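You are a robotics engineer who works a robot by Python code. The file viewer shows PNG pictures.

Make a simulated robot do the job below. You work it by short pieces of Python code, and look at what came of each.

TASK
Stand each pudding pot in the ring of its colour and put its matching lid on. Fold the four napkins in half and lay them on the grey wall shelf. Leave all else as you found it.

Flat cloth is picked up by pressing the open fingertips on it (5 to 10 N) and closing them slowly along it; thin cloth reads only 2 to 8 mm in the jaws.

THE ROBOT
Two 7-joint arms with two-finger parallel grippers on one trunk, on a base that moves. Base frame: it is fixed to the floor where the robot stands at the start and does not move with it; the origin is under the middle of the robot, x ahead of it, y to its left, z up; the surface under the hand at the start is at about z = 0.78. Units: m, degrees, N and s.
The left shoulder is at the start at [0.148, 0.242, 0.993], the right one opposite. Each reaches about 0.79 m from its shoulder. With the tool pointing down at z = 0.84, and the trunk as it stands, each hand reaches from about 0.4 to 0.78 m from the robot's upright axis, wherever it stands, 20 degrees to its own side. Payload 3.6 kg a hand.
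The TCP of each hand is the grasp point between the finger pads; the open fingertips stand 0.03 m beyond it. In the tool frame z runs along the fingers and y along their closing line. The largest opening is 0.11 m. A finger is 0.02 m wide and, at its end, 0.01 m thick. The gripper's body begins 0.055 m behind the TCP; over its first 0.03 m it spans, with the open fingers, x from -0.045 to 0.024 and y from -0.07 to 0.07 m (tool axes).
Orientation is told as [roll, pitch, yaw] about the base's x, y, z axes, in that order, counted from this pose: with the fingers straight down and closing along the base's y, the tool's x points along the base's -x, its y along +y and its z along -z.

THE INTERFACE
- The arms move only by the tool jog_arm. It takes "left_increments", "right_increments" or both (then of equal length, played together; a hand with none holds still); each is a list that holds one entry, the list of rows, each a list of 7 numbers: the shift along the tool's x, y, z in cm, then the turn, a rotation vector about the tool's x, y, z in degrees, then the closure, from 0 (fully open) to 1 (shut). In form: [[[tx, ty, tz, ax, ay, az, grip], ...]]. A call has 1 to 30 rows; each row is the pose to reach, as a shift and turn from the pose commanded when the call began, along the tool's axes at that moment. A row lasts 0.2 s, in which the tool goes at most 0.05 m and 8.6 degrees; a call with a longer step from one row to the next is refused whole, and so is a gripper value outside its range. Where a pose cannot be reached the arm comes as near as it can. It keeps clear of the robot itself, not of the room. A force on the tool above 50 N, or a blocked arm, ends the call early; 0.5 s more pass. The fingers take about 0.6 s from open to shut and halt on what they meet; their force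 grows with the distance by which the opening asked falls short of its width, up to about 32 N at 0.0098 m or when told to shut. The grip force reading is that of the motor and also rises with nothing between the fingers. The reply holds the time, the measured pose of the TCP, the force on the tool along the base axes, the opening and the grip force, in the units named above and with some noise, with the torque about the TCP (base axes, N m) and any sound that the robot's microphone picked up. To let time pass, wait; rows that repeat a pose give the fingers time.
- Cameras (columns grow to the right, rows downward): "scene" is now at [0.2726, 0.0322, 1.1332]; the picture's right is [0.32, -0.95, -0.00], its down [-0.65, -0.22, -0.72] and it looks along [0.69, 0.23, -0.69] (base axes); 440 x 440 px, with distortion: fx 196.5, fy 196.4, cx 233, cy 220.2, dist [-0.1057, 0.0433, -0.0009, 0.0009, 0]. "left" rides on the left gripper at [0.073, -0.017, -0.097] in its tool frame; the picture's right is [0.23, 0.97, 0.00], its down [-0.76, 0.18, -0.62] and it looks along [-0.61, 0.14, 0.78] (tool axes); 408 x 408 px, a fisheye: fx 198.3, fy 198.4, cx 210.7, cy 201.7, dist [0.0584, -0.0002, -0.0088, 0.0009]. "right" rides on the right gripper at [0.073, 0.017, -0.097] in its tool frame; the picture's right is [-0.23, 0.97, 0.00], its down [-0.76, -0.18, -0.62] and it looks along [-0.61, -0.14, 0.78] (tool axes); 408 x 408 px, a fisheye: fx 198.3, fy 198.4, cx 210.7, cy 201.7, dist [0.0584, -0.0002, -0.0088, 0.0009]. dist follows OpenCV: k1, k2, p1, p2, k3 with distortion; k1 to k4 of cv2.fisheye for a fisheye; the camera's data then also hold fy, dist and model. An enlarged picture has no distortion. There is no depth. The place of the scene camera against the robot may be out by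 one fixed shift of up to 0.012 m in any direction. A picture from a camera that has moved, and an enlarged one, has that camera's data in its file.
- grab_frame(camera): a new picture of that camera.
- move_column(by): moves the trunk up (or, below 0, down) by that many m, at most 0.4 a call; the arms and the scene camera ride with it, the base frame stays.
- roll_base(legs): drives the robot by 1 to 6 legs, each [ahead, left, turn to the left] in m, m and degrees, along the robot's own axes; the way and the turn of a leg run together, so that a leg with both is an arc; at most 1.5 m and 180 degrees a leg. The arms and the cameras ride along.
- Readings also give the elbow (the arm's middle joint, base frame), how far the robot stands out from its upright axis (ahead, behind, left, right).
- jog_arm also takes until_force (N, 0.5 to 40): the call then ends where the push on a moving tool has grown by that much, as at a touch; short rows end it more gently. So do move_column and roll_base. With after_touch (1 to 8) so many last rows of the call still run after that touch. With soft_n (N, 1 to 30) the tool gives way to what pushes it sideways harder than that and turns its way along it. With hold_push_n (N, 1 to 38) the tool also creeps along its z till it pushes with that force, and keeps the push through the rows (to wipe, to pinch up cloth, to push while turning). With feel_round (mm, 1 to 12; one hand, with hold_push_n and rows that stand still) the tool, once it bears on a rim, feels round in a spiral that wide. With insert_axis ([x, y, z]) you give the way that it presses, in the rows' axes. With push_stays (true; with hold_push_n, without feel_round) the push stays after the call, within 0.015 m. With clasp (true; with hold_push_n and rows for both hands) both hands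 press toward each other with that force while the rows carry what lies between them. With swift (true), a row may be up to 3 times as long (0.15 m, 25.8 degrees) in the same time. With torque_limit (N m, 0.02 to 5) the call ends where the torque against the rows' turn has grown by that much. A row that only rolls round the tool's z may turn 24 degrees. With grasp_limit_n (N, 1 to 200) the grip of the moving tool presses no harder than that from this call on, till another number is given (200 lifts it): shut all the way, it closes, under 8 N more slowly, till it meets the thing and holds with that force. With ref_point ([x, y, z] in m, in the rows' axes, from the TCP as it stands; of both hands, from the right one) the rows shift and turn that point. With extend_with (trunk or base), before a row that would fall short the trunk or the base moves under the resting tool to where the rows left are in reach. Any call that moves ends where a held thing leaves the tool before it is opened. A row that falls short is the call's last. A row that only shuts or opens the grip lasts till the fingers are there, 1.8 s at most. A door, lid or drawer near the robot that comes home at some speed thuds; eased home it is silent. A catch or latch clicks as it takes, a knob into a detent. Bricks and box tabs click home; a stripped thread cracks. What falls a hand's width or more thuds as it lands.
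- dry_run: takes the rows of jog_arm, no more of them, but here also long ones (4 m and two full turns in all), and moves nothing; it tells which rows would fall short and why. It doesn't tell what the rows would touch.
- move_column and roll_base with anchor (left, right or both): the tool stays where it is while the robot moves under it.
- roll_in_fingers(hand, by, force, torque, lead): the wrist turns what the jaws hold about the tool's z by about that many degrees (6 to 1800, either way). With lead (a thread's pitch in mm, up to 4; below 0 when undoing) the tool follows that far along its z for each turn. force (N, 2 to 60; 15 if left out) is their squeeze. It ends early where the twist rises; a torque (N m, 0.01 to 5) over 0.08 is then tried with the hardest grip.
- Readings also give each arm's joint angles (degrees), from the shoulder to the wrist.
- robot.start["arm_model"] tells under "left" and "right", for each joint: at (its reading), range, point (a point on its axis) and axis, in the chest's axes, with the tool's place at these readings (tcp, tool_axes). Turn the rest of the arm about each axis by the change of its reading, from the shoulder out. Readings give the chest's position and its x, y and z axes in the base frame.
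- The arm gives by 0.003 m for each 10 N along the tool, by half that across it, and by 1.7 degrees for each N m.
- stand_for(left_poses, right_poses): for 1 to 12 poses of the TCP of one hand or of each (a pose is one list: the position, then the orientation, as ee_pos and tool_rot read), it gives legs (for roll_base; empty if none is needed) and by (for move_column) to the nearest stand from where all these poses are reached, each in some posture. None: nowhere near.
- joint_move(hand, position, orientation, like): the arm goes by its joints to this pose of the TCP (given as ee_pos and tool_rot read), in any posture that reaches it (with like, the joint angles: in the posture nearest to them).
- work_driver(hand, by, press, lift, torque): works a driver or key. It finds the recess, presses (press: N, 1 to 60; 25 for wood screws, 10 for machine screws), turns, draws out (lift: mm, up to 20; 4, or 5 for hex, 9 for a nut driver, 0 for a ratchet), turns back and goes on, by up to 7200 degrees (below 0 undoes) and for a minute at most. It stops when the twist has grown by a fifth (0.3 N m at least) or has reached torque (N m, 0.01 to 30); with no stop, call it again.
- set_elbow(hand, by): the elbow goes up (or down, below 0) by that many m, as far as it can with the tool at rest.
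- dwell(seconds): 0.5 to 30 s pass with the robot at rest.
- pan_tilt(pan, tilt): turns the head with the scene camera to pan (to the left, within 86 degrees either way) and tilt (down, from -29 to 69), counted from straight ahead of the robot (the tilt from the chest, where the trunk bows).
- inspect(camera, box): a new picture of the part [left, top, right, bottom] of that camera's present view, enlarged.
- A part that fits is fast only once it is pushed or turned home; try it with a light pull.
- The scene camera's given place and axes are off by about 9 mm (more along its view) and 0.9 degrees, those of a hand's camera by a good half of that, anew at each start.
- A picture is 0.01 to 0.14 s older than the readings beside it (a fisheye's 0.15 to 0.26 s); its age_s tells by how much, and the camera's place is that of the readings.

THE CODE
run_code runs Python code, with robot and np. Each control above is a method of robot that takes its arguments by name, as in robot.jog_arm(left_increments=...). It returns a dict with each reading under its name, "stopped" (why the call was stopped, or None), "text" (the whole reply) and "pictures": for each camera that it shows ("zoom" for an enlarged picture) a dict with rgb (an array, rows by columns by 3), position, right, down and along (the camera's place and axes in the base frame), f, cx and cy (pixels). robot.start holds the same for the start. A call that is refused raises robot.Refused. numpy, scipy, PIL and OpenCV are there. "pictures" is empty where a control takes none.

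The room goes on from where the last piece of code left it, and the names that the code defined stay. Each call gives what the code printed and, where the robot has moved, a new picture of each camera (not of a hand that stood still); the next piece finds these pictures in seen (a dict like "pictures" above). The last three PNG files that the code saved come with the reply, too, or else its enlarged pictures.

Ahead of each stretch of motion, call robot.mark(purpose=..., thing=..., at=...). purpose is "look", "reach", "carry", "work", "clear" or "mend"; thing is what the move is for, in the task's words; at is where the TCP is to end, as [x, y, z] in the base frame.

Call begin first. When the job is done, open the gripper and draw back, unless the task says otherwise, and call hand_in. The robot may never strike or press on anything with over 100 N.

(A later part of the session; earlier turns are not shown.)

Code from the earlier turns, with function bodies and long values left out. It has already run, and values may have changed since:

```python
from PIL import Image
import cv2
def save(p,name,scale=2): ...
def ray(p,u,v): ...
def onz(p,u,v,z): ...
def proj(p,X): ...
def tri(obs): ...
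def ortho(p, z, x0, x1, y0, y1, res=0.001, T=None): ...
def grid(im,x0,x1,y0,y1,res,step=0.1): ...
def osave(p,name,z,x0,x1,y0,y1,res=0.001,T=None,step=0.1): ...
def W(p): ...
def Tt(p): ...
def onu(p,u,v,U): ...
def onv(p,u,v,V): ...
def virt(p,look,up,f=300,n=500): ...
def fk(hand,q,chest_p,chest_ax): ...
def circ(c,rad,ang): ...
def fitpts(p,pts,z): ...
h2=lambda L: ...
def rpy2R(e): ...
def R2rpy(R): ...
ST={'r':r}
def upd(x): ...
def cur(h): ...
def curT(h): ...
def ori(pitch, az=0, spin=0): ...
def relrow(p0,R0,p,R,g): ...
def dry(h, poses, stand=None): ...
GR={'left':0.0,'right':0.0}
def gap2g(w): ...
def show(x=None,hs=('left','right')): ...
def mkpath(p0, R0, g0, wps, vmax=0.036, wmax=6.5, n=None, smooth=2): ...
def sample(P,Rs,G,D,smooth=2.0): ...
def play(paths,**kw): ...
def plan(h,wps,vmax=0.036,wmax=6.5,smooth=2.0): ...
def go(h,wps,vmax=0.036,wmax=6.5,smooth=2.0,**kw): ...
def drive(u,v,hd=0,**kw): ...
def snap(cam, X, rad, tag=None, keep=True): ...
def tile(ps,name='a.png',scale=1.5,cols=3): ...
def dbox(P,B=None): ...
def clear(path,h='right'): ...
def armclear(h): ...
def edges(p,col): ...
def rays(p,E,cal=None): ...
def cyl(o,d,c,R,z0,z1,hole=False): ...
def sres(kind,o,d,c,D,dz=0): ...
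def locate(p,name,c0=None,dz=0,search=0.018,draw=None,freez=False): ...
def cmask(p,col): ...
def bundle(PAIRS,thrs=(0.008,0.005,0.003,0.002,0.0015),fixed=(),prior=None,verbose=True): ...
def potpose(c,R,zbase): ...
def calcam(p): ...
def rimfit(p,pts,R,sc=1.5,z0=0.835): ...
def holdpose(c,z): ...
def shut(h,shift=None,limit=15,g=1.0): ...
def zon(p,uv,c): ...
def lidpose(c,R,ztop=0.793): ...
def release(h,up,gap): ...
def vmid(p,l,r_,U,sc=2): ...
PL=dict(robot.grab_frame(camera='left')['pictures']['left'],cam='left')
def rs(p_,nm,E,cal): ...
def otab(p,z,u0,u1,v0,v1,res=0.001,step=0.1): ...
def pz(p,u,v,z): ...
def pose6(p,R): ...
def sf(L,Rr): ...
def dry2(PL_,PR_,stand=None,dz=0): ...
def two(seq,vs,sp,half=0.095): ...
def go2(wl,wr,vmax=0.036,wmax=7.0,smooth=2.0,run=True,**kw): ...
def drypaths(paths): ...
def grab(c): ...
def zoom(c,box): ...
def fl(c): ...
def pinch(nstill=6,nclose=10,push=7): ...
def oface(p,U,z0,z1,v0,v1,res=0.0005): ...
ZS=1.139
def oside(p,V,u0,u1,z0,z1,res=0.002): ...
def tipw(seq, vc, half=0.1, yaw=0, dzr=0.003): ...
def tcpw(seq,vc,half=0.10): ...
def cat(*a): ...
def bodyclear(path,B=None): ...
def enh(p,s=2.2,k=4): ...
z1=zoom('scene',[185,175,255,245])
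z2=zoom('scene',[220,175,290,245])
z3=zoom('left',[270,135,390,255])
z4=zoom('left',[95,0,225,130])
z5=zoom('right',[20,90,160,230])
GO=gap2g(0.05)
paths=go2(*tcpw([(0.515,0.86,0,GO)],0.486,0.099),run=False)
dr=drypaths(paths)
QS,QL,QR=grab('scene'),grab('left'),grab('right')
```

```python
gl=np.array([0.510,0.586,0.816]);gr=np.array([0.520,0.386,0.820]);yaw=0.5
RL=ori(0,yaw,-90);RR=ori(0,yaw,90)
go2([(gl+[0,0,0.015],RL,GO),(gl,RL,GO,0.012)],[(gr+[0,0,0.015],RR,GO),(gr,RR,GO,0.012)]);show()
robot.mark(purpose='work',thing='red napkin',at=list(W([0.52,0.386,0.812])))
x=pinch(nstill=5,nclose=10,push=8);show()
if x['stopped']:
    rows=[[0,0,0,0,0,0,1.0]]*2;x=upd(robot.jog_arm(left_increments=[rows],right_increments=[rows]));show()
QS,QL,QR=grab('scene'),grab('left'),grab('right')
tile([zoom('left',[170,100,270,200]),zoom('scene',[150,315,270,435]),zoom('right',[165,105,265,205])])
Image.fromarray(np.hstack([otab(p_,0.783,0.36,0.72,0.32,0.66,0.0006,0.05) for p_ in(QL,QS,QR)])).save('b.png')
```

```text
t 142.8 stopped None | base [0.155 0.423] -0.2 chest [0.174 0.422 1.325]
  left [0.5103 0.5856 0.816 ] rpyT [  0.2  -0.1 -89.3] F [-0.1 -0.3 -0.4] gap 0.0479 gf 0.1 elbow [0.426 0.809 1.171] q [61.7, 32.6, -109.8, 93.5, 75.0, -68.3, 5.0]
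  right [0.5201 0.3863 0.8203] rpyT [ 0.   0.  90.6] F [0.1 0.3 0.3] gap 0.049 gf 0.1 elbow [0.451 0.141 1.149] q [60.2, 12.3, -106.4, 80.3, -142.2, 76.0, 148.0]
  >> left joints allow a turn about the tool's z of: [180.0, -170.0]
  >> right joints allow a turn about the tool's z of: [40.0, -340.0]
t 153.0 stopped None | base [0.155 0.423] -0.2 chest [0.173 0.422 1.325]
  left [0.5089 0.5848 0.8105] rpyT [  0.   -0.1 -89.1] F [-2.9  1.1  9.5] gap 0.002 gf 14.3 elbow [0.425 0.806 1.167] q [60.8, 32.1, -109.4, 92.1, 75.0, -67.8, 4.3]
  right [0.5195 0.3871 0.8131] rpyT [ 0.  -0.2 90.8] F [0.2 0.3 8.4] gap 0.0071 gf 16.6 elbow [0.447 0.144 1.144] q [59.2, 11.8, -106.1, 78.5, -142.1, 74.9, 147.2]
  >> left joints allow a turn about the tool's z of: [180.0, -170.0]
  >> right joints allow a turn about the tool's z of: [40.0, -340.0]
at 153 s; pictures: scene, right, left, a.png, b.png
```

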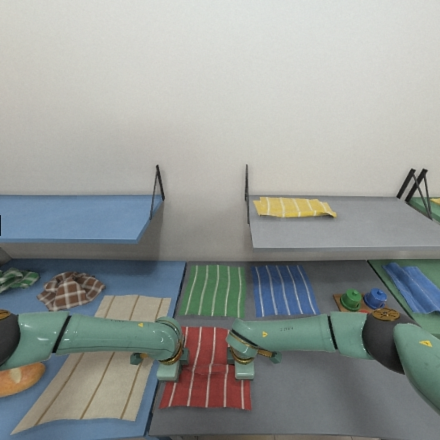

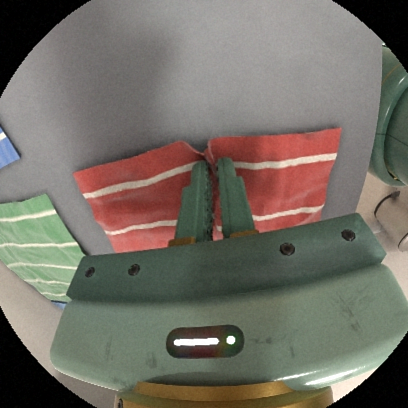

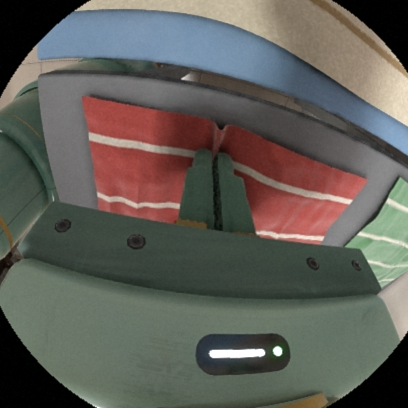

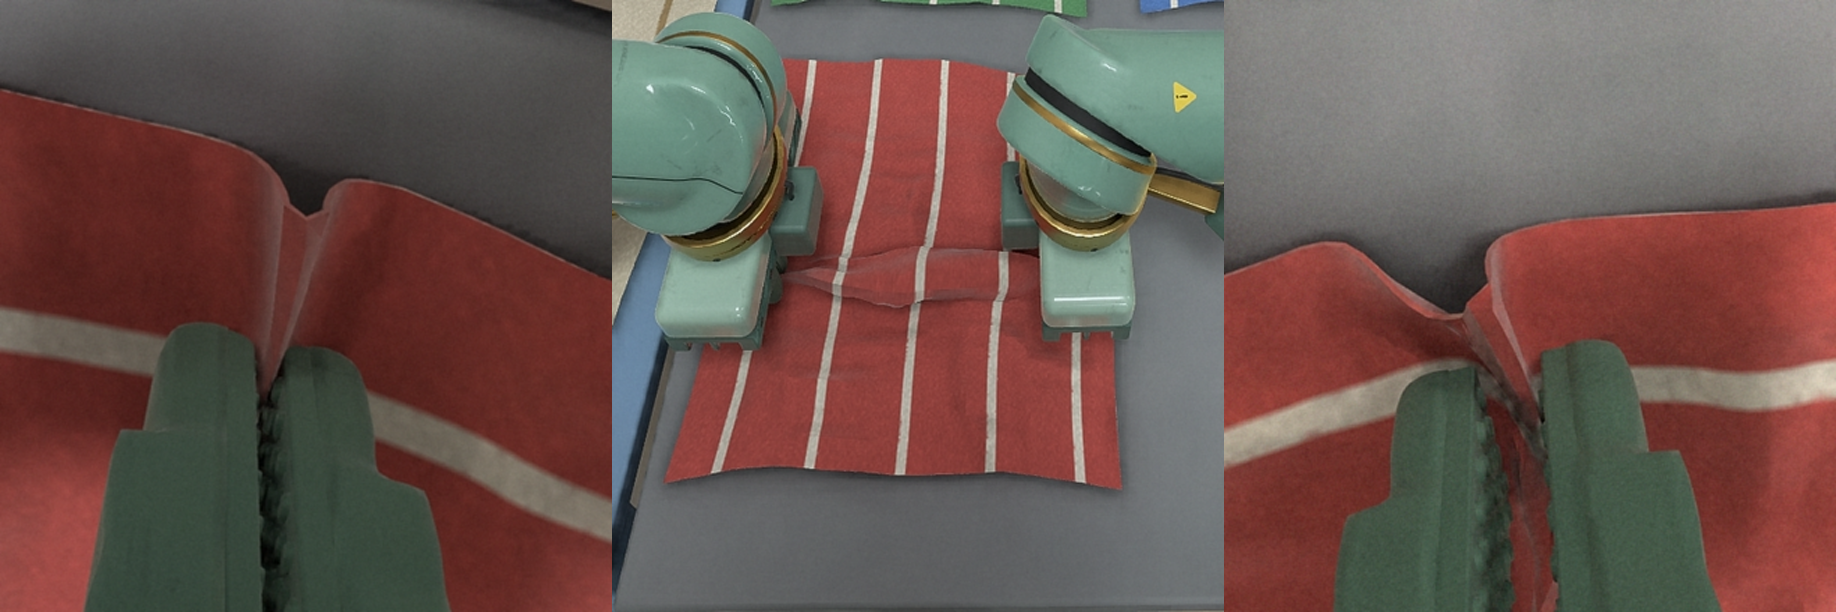

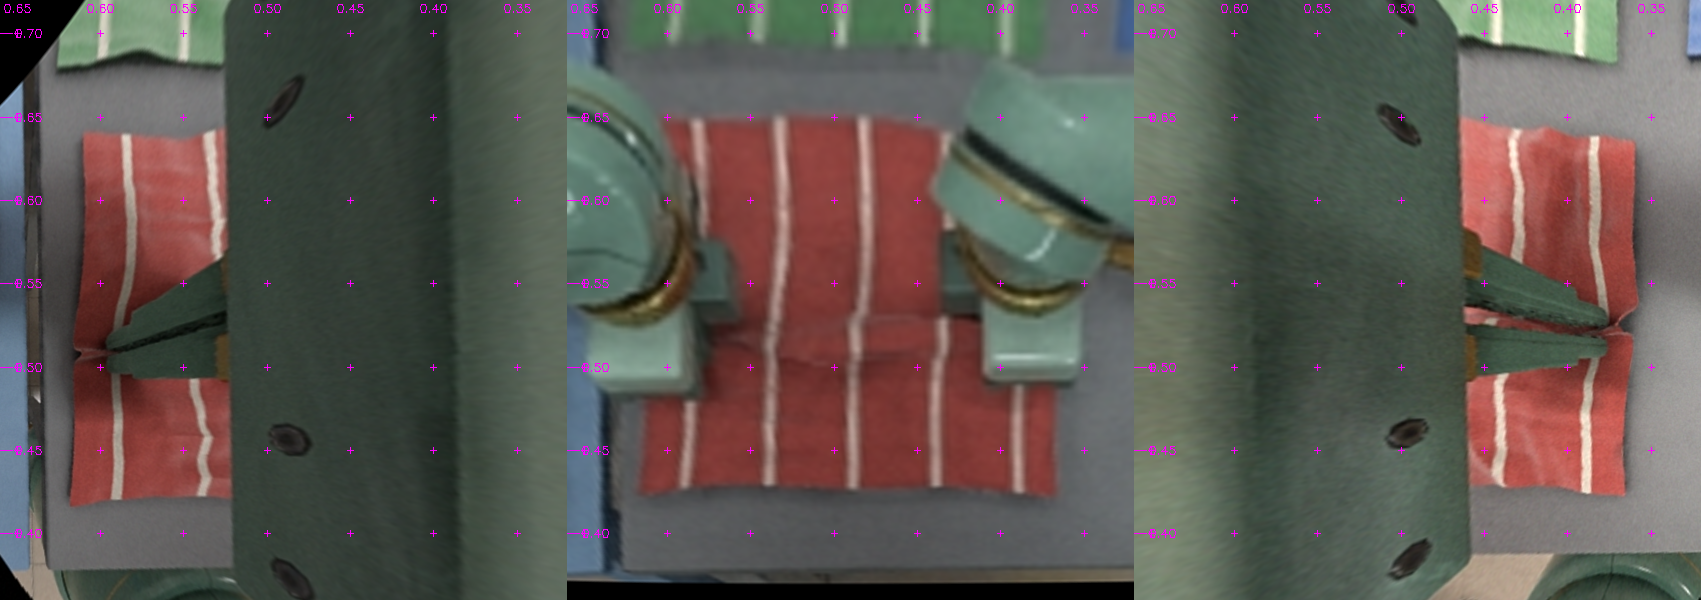

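```python
def ft():
    x=ST['r']
    for h in('left','right'): print('  ',h,'F',np.round(Tt(x[h+'_contact_force']),2),'T',np.round(Tt(x[h+'_ft_torque']),3),'z',x[h+'_ee_pos'][2],'gap',x[h+'_finger_gap'])
ft()
robot.mark(purpose='mend',thing='red napkin',at=list(W([0.531,0.386,0.812])))
rows=[[0,0,0,0,0,0,float(g_)] for g_ in list(np.linspace(0.95,GO,5))+[GO]*3]
x=upd(robot.jog_arm(left_increments=[rows],right_increments=[rows],hold_push_n=7));GR['left']=GR['right']=GO;show();ft()
QS,QL,QR=grab('scene'),grab('left'),grab('right')
Image.fromarray(np.hstack([otab(p_,0.783,0.36,0.72,0.32,0.66,0.0006,0.05) for p_ in(QL,QS,QR)])).save('b.png')
```

```text
left F [-2.91  1.07  9.5 ] T [0.155 0.054 0.02 ] z 0.8105 gap 0.002
   right F [0.19 0.25 8.4 ] T [-0.041  0.066 -0.02 ] z 0.8131 gap 0.0071
t 155.9 stopped None | base [0.155 0.423] -0.2 chest [0.174 0.422 1.325]
  left [0.5115 0.5852 0.8106] rpyT [  0.2  -0.1 -89.4] F [3.5 0.3 5.7] gap 0.05 gf 0.0 elbow [0.425 0.806 1.167] q [60.9, 32.1, -109.3, 92.0, 74.7, -67.9, 4.1]
  right [0.521 0.387 0.813] rpyT [ 0.   0.  90.7] F [ 1.2 -0.3  8.8] gap 0.05 gf 0.1 elbow [0.448 0.145 1.144] q [59.3, 11.7, -106.1, 78.4, -142.3, 75.2, 147.2]
  >> left joints allow a turn about the tool's z of: [180.0, -170.0]
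  >> right joints allow a turn about the tool's z of: [40.0, -340.0]
   left F [3.48 0.32 5.7 ] T [ 0.107  0.07  -0.04 ] z 0.8106 gap 0.05
   right F [ 1.17 -0.28  8.8 ] T [-0.038  0.076  0.1  ] z 0.813 gap 0.05
at 156 s; pictures: scene, right, left, b.png
```

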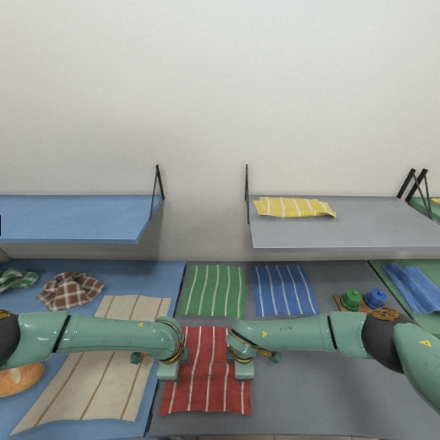

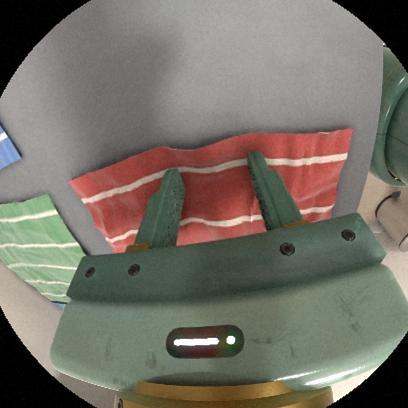

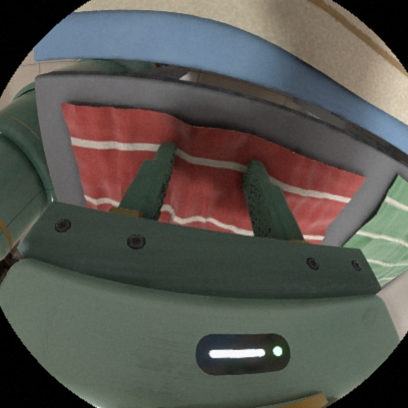

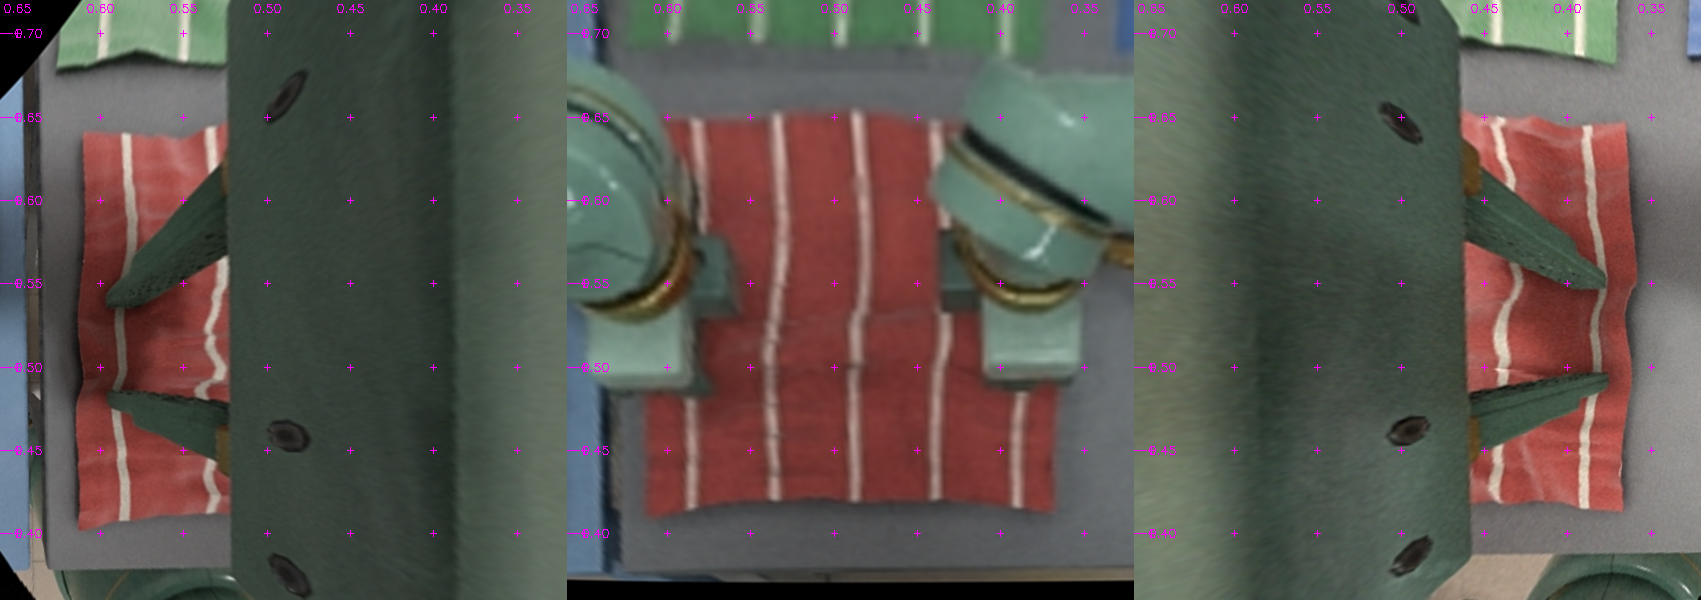

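```python
def pose_tip(u,v,z,pit,yaw,sp):
    R=ori(pit,yaw,sp);return np.array([u,v,z-0.03])-0.03*R[:,2],R
PITL,PITR=-1.2,-0.3
gl,RL=pose_tip(0.5185,0.586,0.817,PITL,yaw,-90);gr,RR=pose_tip(0.531,0.386,0.820,PITR,yaw,90)
pl,Rl_=curT('left');pr,Rr_=curT('right')
go2([(pl+[0,0,0.010],Rl_,GO,0.01),(gl+[0,0,0.004],RL,GO,0.01)],[(pr+[0,0,0.011],Rr_,GO,0.01),(gr+[0,0,0.004],RR,GO,0.01)],smooth=1.0);show();ft()
def base0():
    global F0
    F0={h:(Tt(ST['r'][h+'_contact_force']),Tt(ST['r'][h+'_ft_torque'])) for h in('left','right')}
def cop():
    out={}
    for h in('left','right'):
        F=Tt(ST['r'][h+'_contact_force'])-F0[h][0];T=Tt(ST['r'][h+'_ft_torque'])-F0[h][1]
        out[h]=(-0.03*F[0]-T[1])/max(F[2],1);print('  ',h,'F',np.round(F,1),'centre of push u',round(out[h],4),'v',round((T[0]-0.03*F[1])/max(F[2],1),4),'z',ST['r'][h+'_ee_pos'][2])
    return out
def press(n=6,push=8):
    rows=[[0,0,0,0,0,0,GR['left']]]*n
    return upd(robot.jog_arm(left_increments=[rows],right_increments=[rows],hold_push_n=push))
base0();press();cop()
```

```text
t 157.8 stopped None | base [0.155 0.423] -0.2 chest [0.174 0.422 1.325]
  left [0.519  0.5863 0.8182] rpyT [ -1.1  -0.1 -89.4] F [ 0.  -0.3 -0.3] gap 0.0507 gf 0.1 elbow [0.429 0.806 1.173] q [62.1, 32.1, -108.8, 91.3, 78.5, -68.9, 1.9]
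  right [0.5306 0.3849 0.8207] rpyT [ 0.5  0.  90.7] F [-0.1 -0.1  0.2] gap 0.0507 gf 0.0 elbow [0.452 0.144 1.149] q [60.4, 11.9, -105.4, 77.8, -140.4, 75.8, 145.1]
  >> left joints allow a turn about the tool's z of: [170.0, -170.0]
  >> right joints allow a turn about the tool's z of: [40.0, -330.0]
   left F [ 0.   -0.32 -0.3 ] T [ 0.038 -0.013  0.01 ] z 0.8182 gap 0.0507
   right F [-0.13 -0.06  0.2 ] T [ 0.009 -0.003  0.   ] z 0.8207 gap 0.0507
   left F [-4.4  1.3 11.2] centre of push u 0.0294 v 0.0068 z 0.8106
   right F [-2.  -1.2  8.2] centre of push u 0.0235 v 0.003 z 0.8132
at 160 s; pictures: scene, right, left
```

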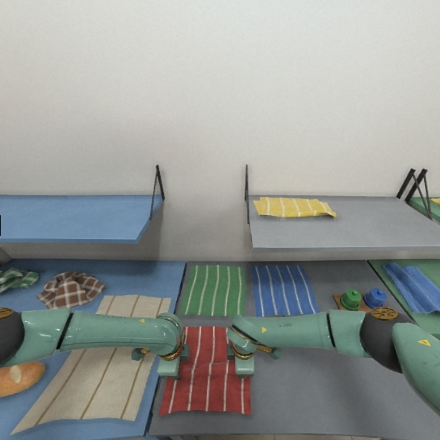

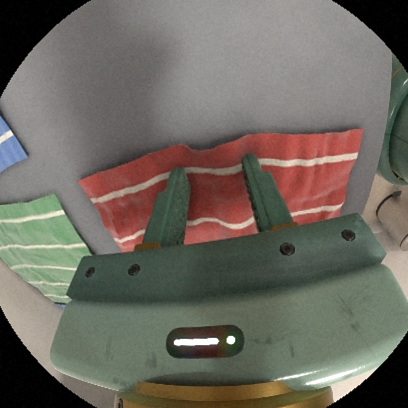

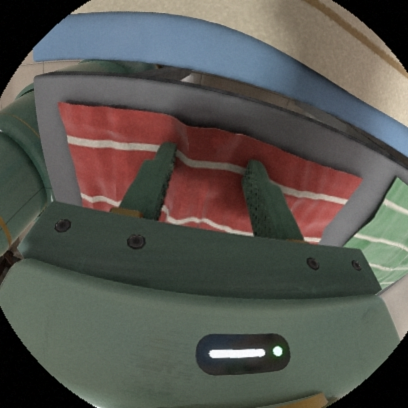

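```python
def tiltpress(dl,dr_,n=3,push=8,gs=None):
    args={}
    for h,d in(('left',dl),('right',dr_)):
        p,R=curT(h);rv=R.T@np.array([0,-d,0.])
        G=gs if gs is not None else [GR[h]]*n
        args[h+'_increments']=[[[0,0,0,*map(float,rv),float(g_)] for g_ in G]];GR[h]=G[-1]
    return upd(robot.jog_arm(**args,hold_push_n=push))
tiltpress(0.6,0.3);c=cop();show()
```

```text
left F [-5.2  1.6 10.6] centre of push u 0.0307 v 0.008 z 0.8105
   right F [-2.2 -1.   5.4] centre of push u 0.0082 v 0.0047 z 0.8132
t 160.6 stopped None | base [0.155 0.423] -0.2 chest [0.173 0.422 1.325]
  left [0.5172 0.5862 0.8105] rpyT [ -0.6  -0.2 -89.1] F [-5.2  1.3 10.3] gap 0.0496 gf 0.0 elbow [0.427 0.804 1.168] q [61.0, 31.6, -108.7, 90.0, 77.1, -67.7, 1.7]
  right [0.5284 0.3856 0.8132] rpyT [ 0.2  0.  90.4] F [-2.3 -1.   5.6] gap 0.0496 gf 0.1 elbow [0.448 0.147 1.144] q [59.3, 11.3, -105.4, 76.3, -141.1, 75.0, 145.4]
  >> left joints allow a turn about the tool's z of: [180.0, -170.0]
  >> right joints allow a turn about the tool's z of: [40.0, -330.0]
at 161 s; pictures: scene
```

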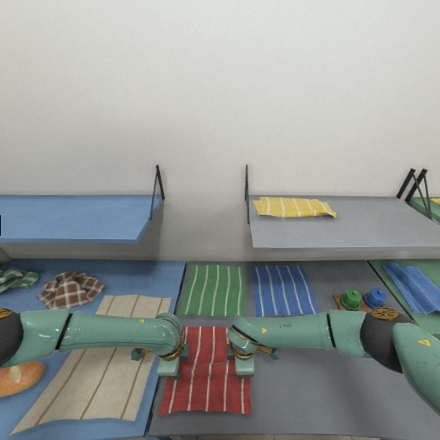

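```python
tiltpress(0.4,0.05);c=cop();show(hs=['left'])
def closeup(n=8,push=8):
    g0=GR['left'];x=tiltpress(0,0,push=push,gs=list(np.linspace(g0,1,n+1)[1:]));show();ft()
    return x
def pinchpics(u0,u1,v0,v1,box=None):
    global QS,QL,QR
    QS,QL,QR=grab('scene'),grab('left'),grab('right')
    tile([zoom('left',[170,100,270,200]),zoom('right',[165,105,265,205])])
    Image.fromarray(np.hstack([otab(p_,0.783,u0,u1,v0,v1,0.0006,0.05) for p_ in(QL,QS,QR)])).save('b.png')
if abs(c['left'])<0.022:
    robot.mark(purpose='work',thing='red napkin',at=list(W([0.53,0.386,0.812])))
    closeup();pinchpics(0.36,0.72,0.32,0.66)
```

```text
left F [-3.2  1.5  9.1] centre of push u 0.0199 v 0.0128 z 0.8103
   right F [-2.  -1.3  6.4] centre of push u 0.011 v 0.0008 z 0.8132
t 161.4 stopped None | base [0.155 0.423] -0.2 chest [0.173 0.422 1.325]
  left [0.5168 0.5861 0.8103] rpyT [ -0.3   0.  -89.2] F [-3.2  1.2  8.8] gap 0.0496 gf 0.0 elbow [0.426 0.803 1.167] q [61.0, 31.6, -108.8, 90.3, 76.5, -67.9, 2.2]
  >> left joints allow a turn about the tool's z of: [180.0, -170.0]
  >> right joints allow a turn about the tool's z of: [40.0, -330.0]
t 169.8 stopped None | base [0.155 0.423] -0.2 chest [0.174 0.422 1.325]
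  left [0.5193 0.5859 0.8103] rpyT [ -0.1  -0.2 -89.5] F [ 0.9 -1.3  9. ] gap 0.0024 gf 31.6 elbow [0.427 0.804 1.167] q [61.0, 31.7, -108.6, 90.2, 76.3, -67.6, 1.7]
  right [0.5294 0.3858 0.813 ] rpyT [ 0.1 -0.3 90.4] F [-0.3  0.9  6. ] gap 0.0024 gf 11.2 elbow [0.448 0.146 1.144] q [59.2, 11.5, -105.1, 76.5, -141.2, 74.8, 145.3]
  >> left joints allow a turn about the tool's z of: [180.0, -170.0]
  >> right joints allow a turn about the tool's z of: [40.0, -330.0]
   left F [ 0.95 -1.26  9.  ] T [ 0.136 -0.003  0.   ] z 0.8103 gap 0.0024
   right F [-0.32  0.95  6.  ] T [ 0.028  0.054 -0.02 ] z 0.813 gap 0.0024
at 170 s; pictures: scene, right, left, a.png, b.png
```

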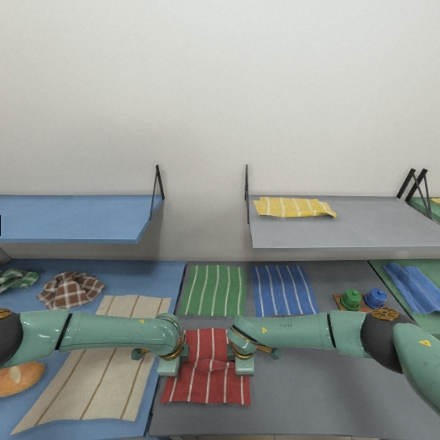

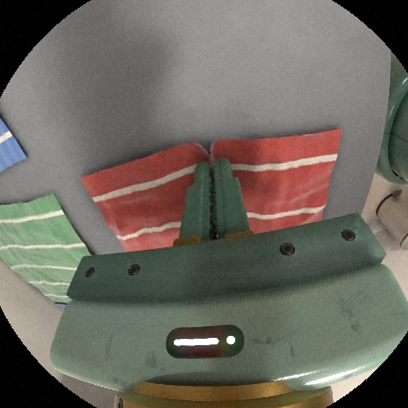

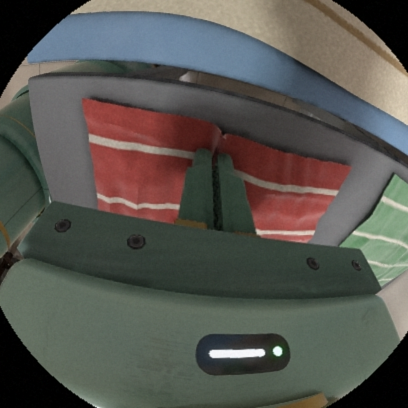

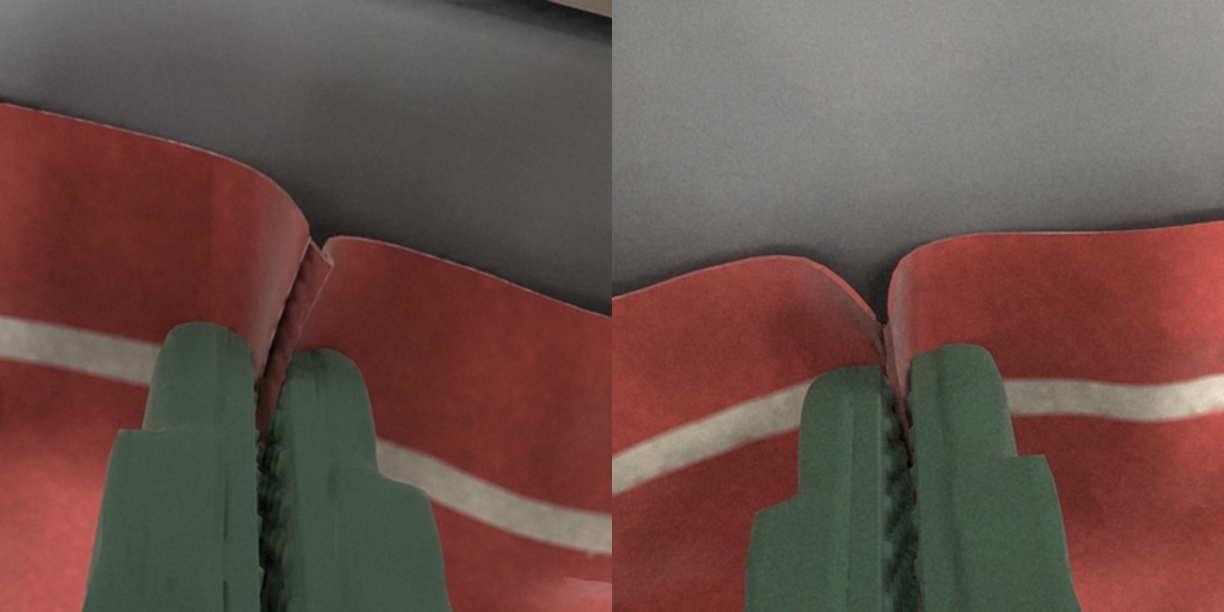

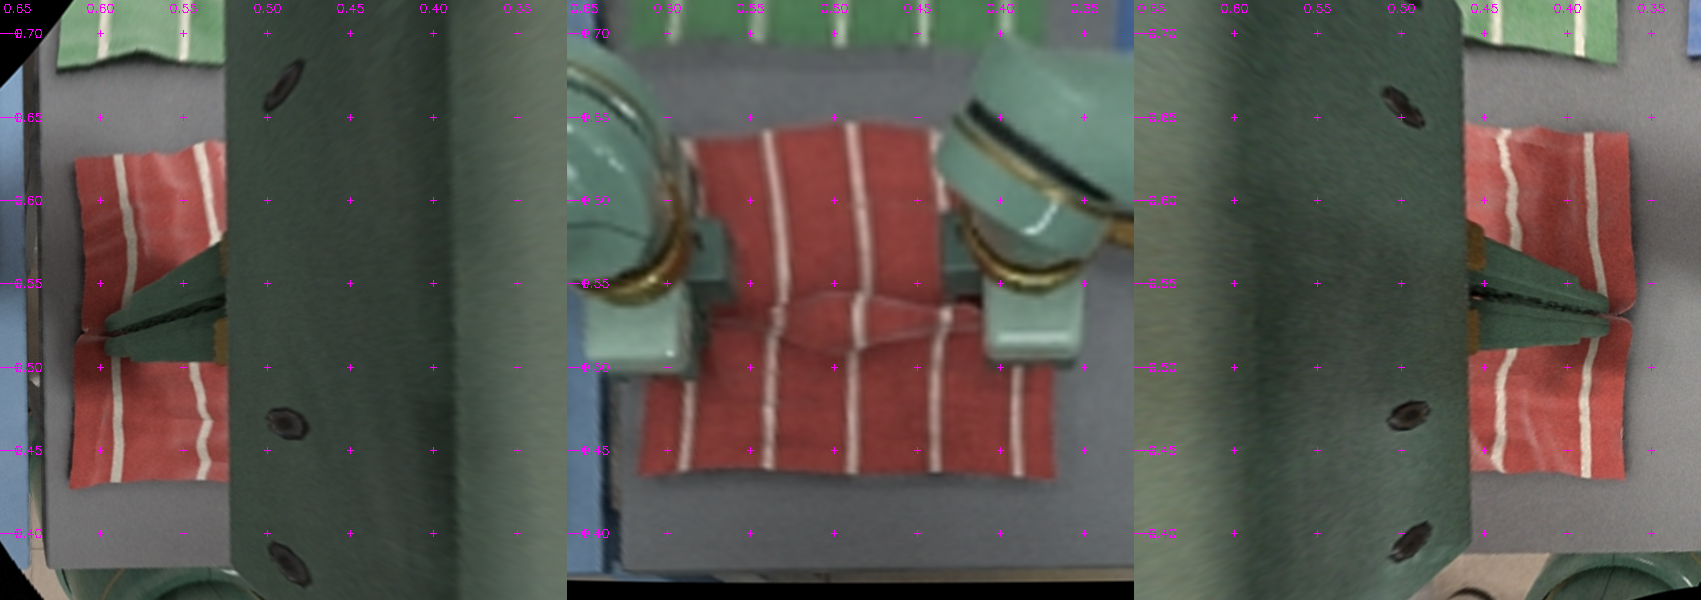

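```python
pl,Rl_=curT('left');pr,Rr_=curT('right')
robot.mark(purpose='work',thing='red napkin',at=list(W([0.53,0.386,0.96])))
def liftw(u,vc,z,half=0.10,pit=0,v=0.03): return ([u-0.003,vc+half,z],ori(pit,0,-90),1.0,v),([u+0.003,vc-half,z+0.003],ori(pit,0,90),1.0,v)
a1=liftw(0.525,0.486,0.96,v=0.025);a2=liftw(0.56,0.43,1.15);a3=liftw(0.58,0.38,1.30,pit=5)
paths=go2([([pl[0],pl[1],0.84],Rl_,1.0,0.012),a1[0],a2[0],a3[0]],[([pr[0],pr[1],0.843],Rr_,1.0,0.012),a1[1],a2[1],a3[1]],run=False)
dr=drypaths(paths);print(dr,bodyclear(paths['left']),len(paths['left']))
if 'every row' in dr:
    play(paths);show()
    Hs=zoom('scene',[160,130,380,350])
    Image.fromarray(oface(Hs,0.58,1.11,1.33,0.21,0.55,0.0004)).save('b.png')
    tile([zoom('left',[130,60,300,230]),zoom('right',[130,60,300,230])])
```

```text
every row is in reach 0.07 22
t 175.1 stopped None | base [0.155 0.423] -0.2 chest [0.175 0.422 1.324]
  left [0.5773 0.4798 1.2961] rpyT [  4.8   0.1 -89.7] F [ 0.1 -0.6 -0.6] gap 0.0024 gf 31.3 elbow [0.461 0.751 1.463] q [121.2, 21.4, -95.3, 97.1, 147.7, -110.7, 21.0]
  right [0.5839 0.2827 1.3005] rpyT [-4.9  0.3 90.1] F [-0.1 -0.4  0.2] gap 0.002 gf 10.8 elbow [0.443 0.027 1.435] q [117.1, 34.5, -89.9, 102.4, -113.4, 120.4, 117.8]
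  >> left joints allow a turn about the tool's z of: [230.0, -180.0]
  >> right joints allow a turn about the tool's z of: [80.0, -290.0]
at 175 s; pictures: scene, right, left, b.png, a.png
```

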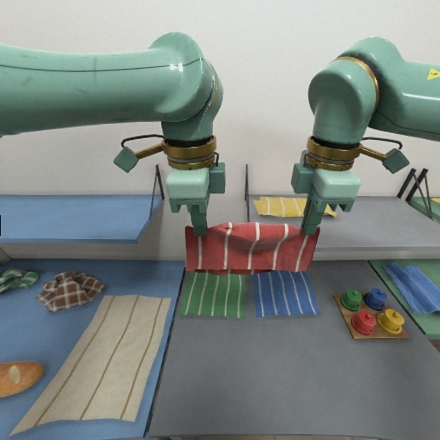

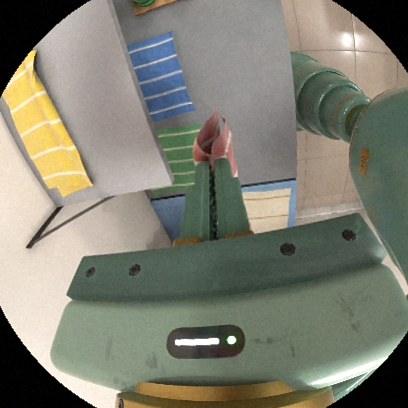

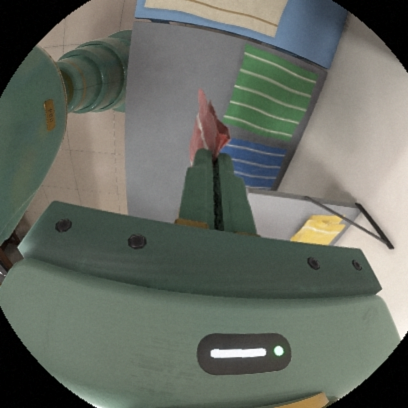

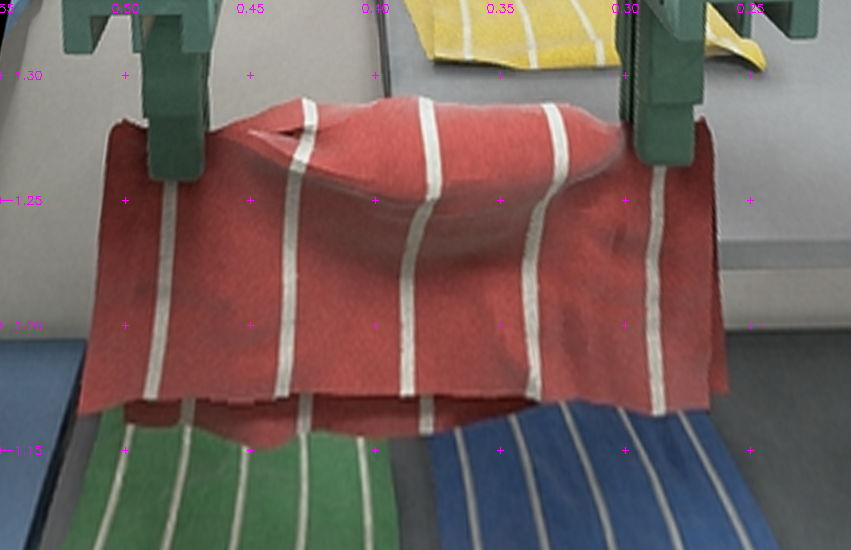

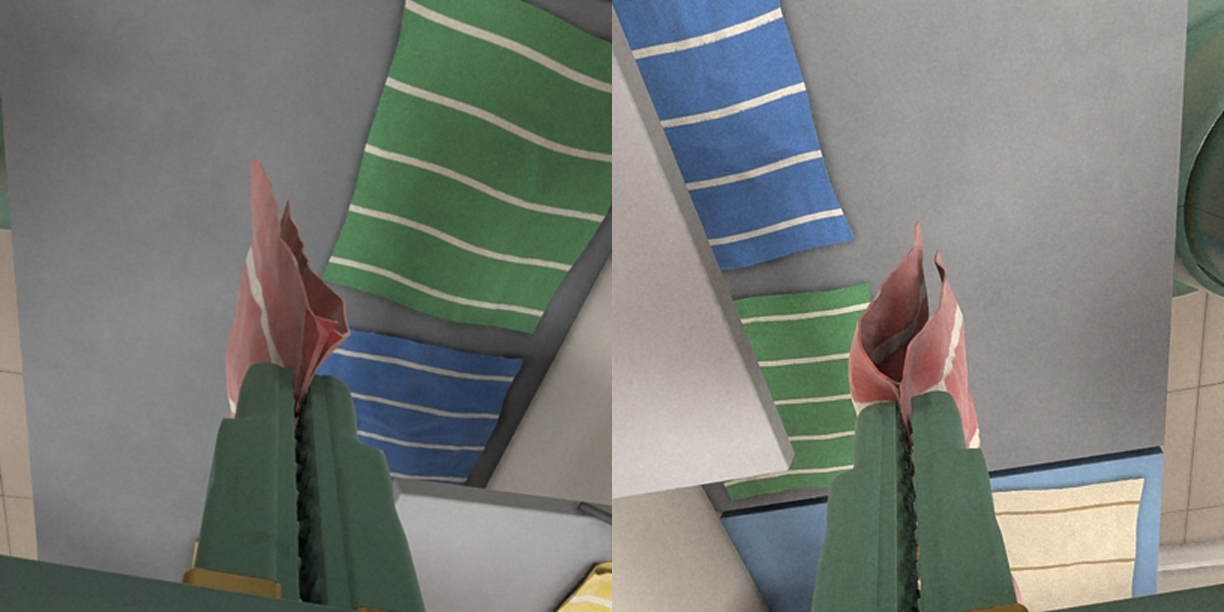

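```python
robot.mark(purpose='carry',thing='red napkin',at=list(W([0.82,-0.18,1.18])))
wl,wr=tipw([(0.72,0.15,15,1.0),(0.85,0.15,40,1.0),(0.953,0.125,45,1.0),(0.84,0.02,45,1)],-0.078)
for st in[(0.21,0.03,-2),(0.21,0.02,-2)]: print(st,dry2([w[:2] for w in wl],[w[:2] for w in wr],st)[:300])
drive(0.208,0.02,-2);show()
paths=go2(*tipw([(0.72,0.15,15,1.0),(0.85,0.15,40,1.0),(0.951,0.122,45,1.0,0.025)],-0.078),vmax=0.03,run=False)
dr=drypaths(paths);print(dr)
if 'every row' in dr:
    play(paths);show();print(armclear('left'),armclear('right'))
    tile([zoom('left',[90,60,320,290]),zoom('scene',[190,130,330,270]),zoom('right',[110,60,340,290])])
```

```text
(0.21, 0.03, -2) every row is in reach
(0.21, 0.02, -2) every row is in reach
t 178.2 stopped None | base [0.209 0.015] -2.2 chest [0.228 0.015 1.324]
  left [0.633  0.0608 1.2961] rpyT [  4.8   0.  -91.5] F [-0.1 -0.5 -0.3] gap 0.0024 gf 31.3 elbow [0.525 0.333 1.463] q [121.1, 21.4, -95.3, 97.1, 147.7, -110.7, 21.0]
  right [ 0.6336 -0.1368  1.3007] rpyT [-4.9  0.3 88.4] F [-0.  -0.1  0.2] gap 0.002 gf 10.9 elbow [ 0.485 -0.388  1.435] q [117.0, 34.5, -89.9, 102.4, -113.4, 120.4, 117.8]
every row is in reach
t 182.3 stopped None | base [0.209 0.015] -2.2 chest [0.229 0.014 1.324]
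  left [0.9297 0.0212 1.2832] rpyT [ 45.   0. -90.] F [-0.3 -0.  -0.7] gap 0.002 gf 31.3 elbow [0.554 0.177 1.375] q [102.8, -7.4, -89.5, 29.2, 86.7, -74.8, -25.2]
  right [ 0.9293 -0.1794  1.2844] rpyT [-45.    0.2  89.8] F [-1.1 -1.4  0.1] gap 0.0024 gf 10.9 elbow [ 0.541 -0.307  1.368] q [101.1, 18.3, -85.9, 52.5, -134.4, 73.8, 106.6]
  >> left joints allow a turn about the tool's z of: [140.0, -190.0]
  >> right joints allow a turn about the tool's z of: [80.0, -280.0]
0.205 0.201
at 182 s; pictures: scene, right, left, a.png
```

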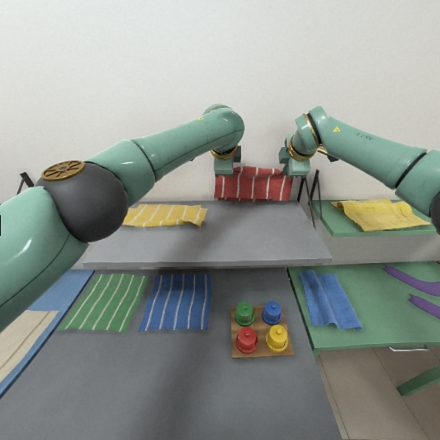

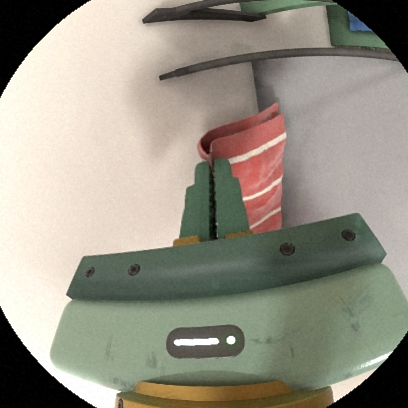

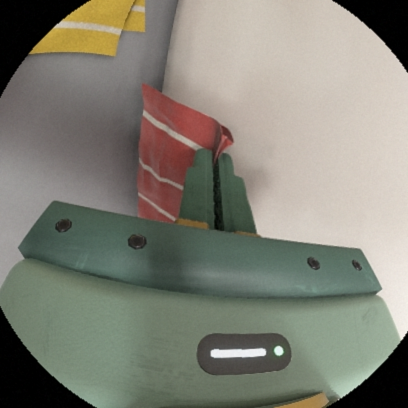

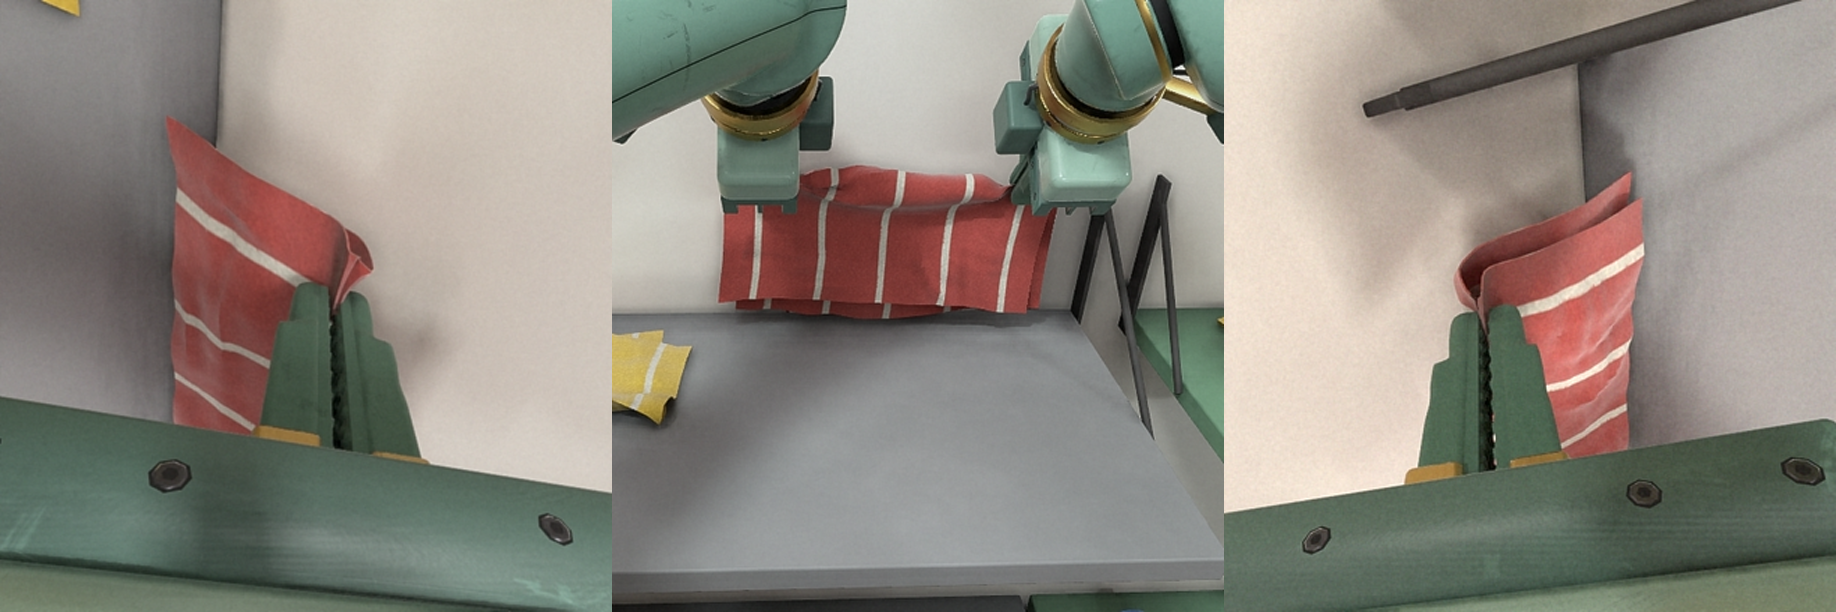

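```python
paths=go2(*tipw([(0.94,0.096,45,1.0),(0.912,0.06,45,1.0),(0.878,0.03,45,1.0),(0.84,0.02,45,1.0)],-0.078),vmax=0.015,run=False)
play(paths);show()
tile([zoom('left',[130,70,300,240]),zoom('scene',[190,150,330,290]),zoom('right',[130,70,300,240])])
QS,QL,QR=grab('scene'),grab('left'),grab('right')
Image.fromarray(np.hstack([otab(p_,ZS+0.003,0.78,1.0,-0.25,0.1,0.0006,0.05) for p_ in(QL,QR)])).save('b.png')
```

```text
t 185.3 stopped None | base [0.209 0.015] -2.2 chest [0.229 0.014 1.323]
  left [0.8178 0.0219 1.1795] rpyT [ 45.1   0.  -90. ] F [-0.3  0.2 -0.5] gap 0.002 gf 31.7 elbow [0.566 0.284 1.355] q [100.1, 12.3, -101.4, 83.5, 76.8, -84.0, 17.7]
  right [ 0.819  -0.1777  1.1839] rpyT [-44.9  -0.1  90.1] F [-1.1 -1.5  0.2] gap 0.0024 gf 11.1 elbow [ 0.501 -0.402  1.326] q [94.0, 37.3, -92.0, 95.6, -151.5, 77.7, 134.0]
  >> left joints allow a turn about the tool's z of: [190.0, -160.0]
  >> right joints allow a turn about the tool's z of: [50.0, -340.0]
at 185 s; pictures: scene, right, left, a.png, b.png
```

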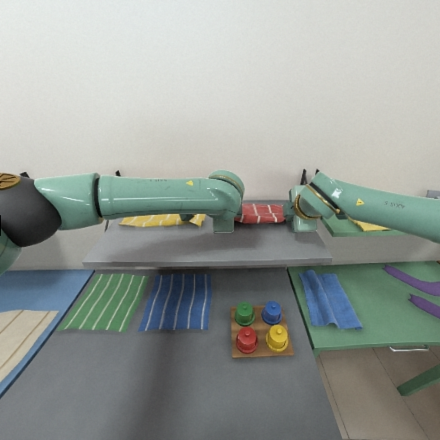

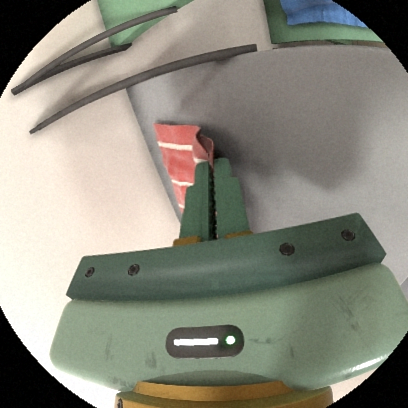

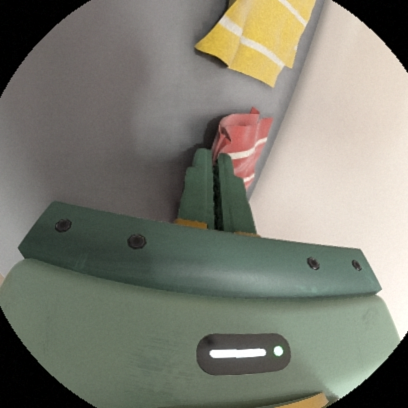

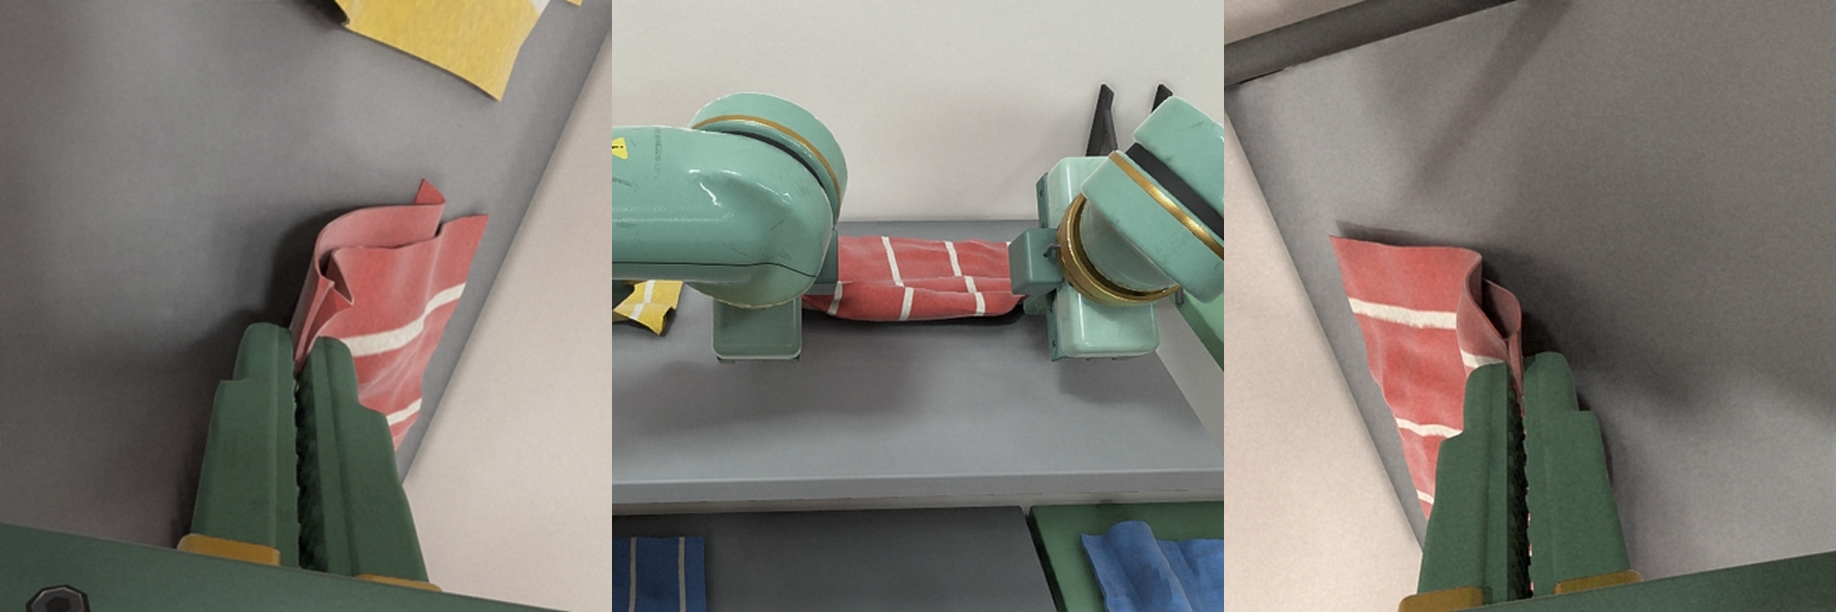

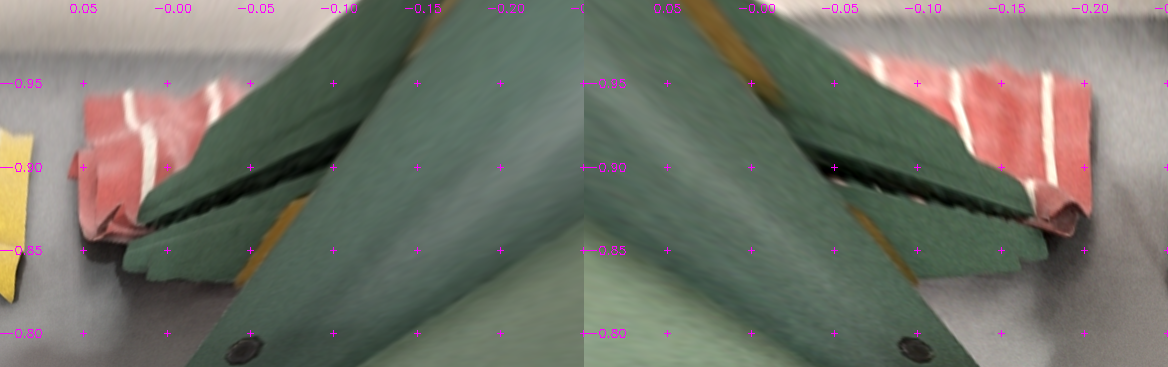

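```python
robot.mark(purpose='mend',thing='red napkin',at=list(W([0.93,-0.178,1.28])))
paths=go2(*tipw([(0.868,0.075,45,1.0),(0.915,0.118,45,1.0),(0.952,0.12,45,1.0)],-0.078),vmax=0.022,run=False)
print(drypaths(paths));play(paths);show()
a_,b_,c_=zoom('left',[110,60,280,230]),zoom('scene',[195,140,315,260]),zoom('right',[160,70,330,240])
tile([a_,b_,c_])
```

```text
every row is in reach
t 187.9 stopped None | base [0.209 0.015] -2.2 chest [0.229 0.014 1.322]
  left [0.9311 0.0219 1.2802] rpyT [ 44.9   0.  -90. ] F [-0.1  0.  -0.9] gap 0.002 gf 30.9 elbow [0.555 0.176 1.374] q [102.9, -7.6, -90.5, 28.6, 87.5, -74.2, -25.7]
  right [ 0.9311 -0.178   1.2828] rpyT [-44.9  -0.3  90.3] F [-1.5 -1.5 -0.1] gap 0.0024 gf 11.1 elbow [ 0.541 -0.305  1.365] q [100.8, 18.0, -85.0, 51.5, -133.9, 73.4, 105.5]
  >> left joints allow a turn about the tool's z of: [140.0, -200.0]
  >> right joints allow a turn about the tool's z of: [80.0, -280.0]
at 188 s; pictures: scene, right, left, a.png
```

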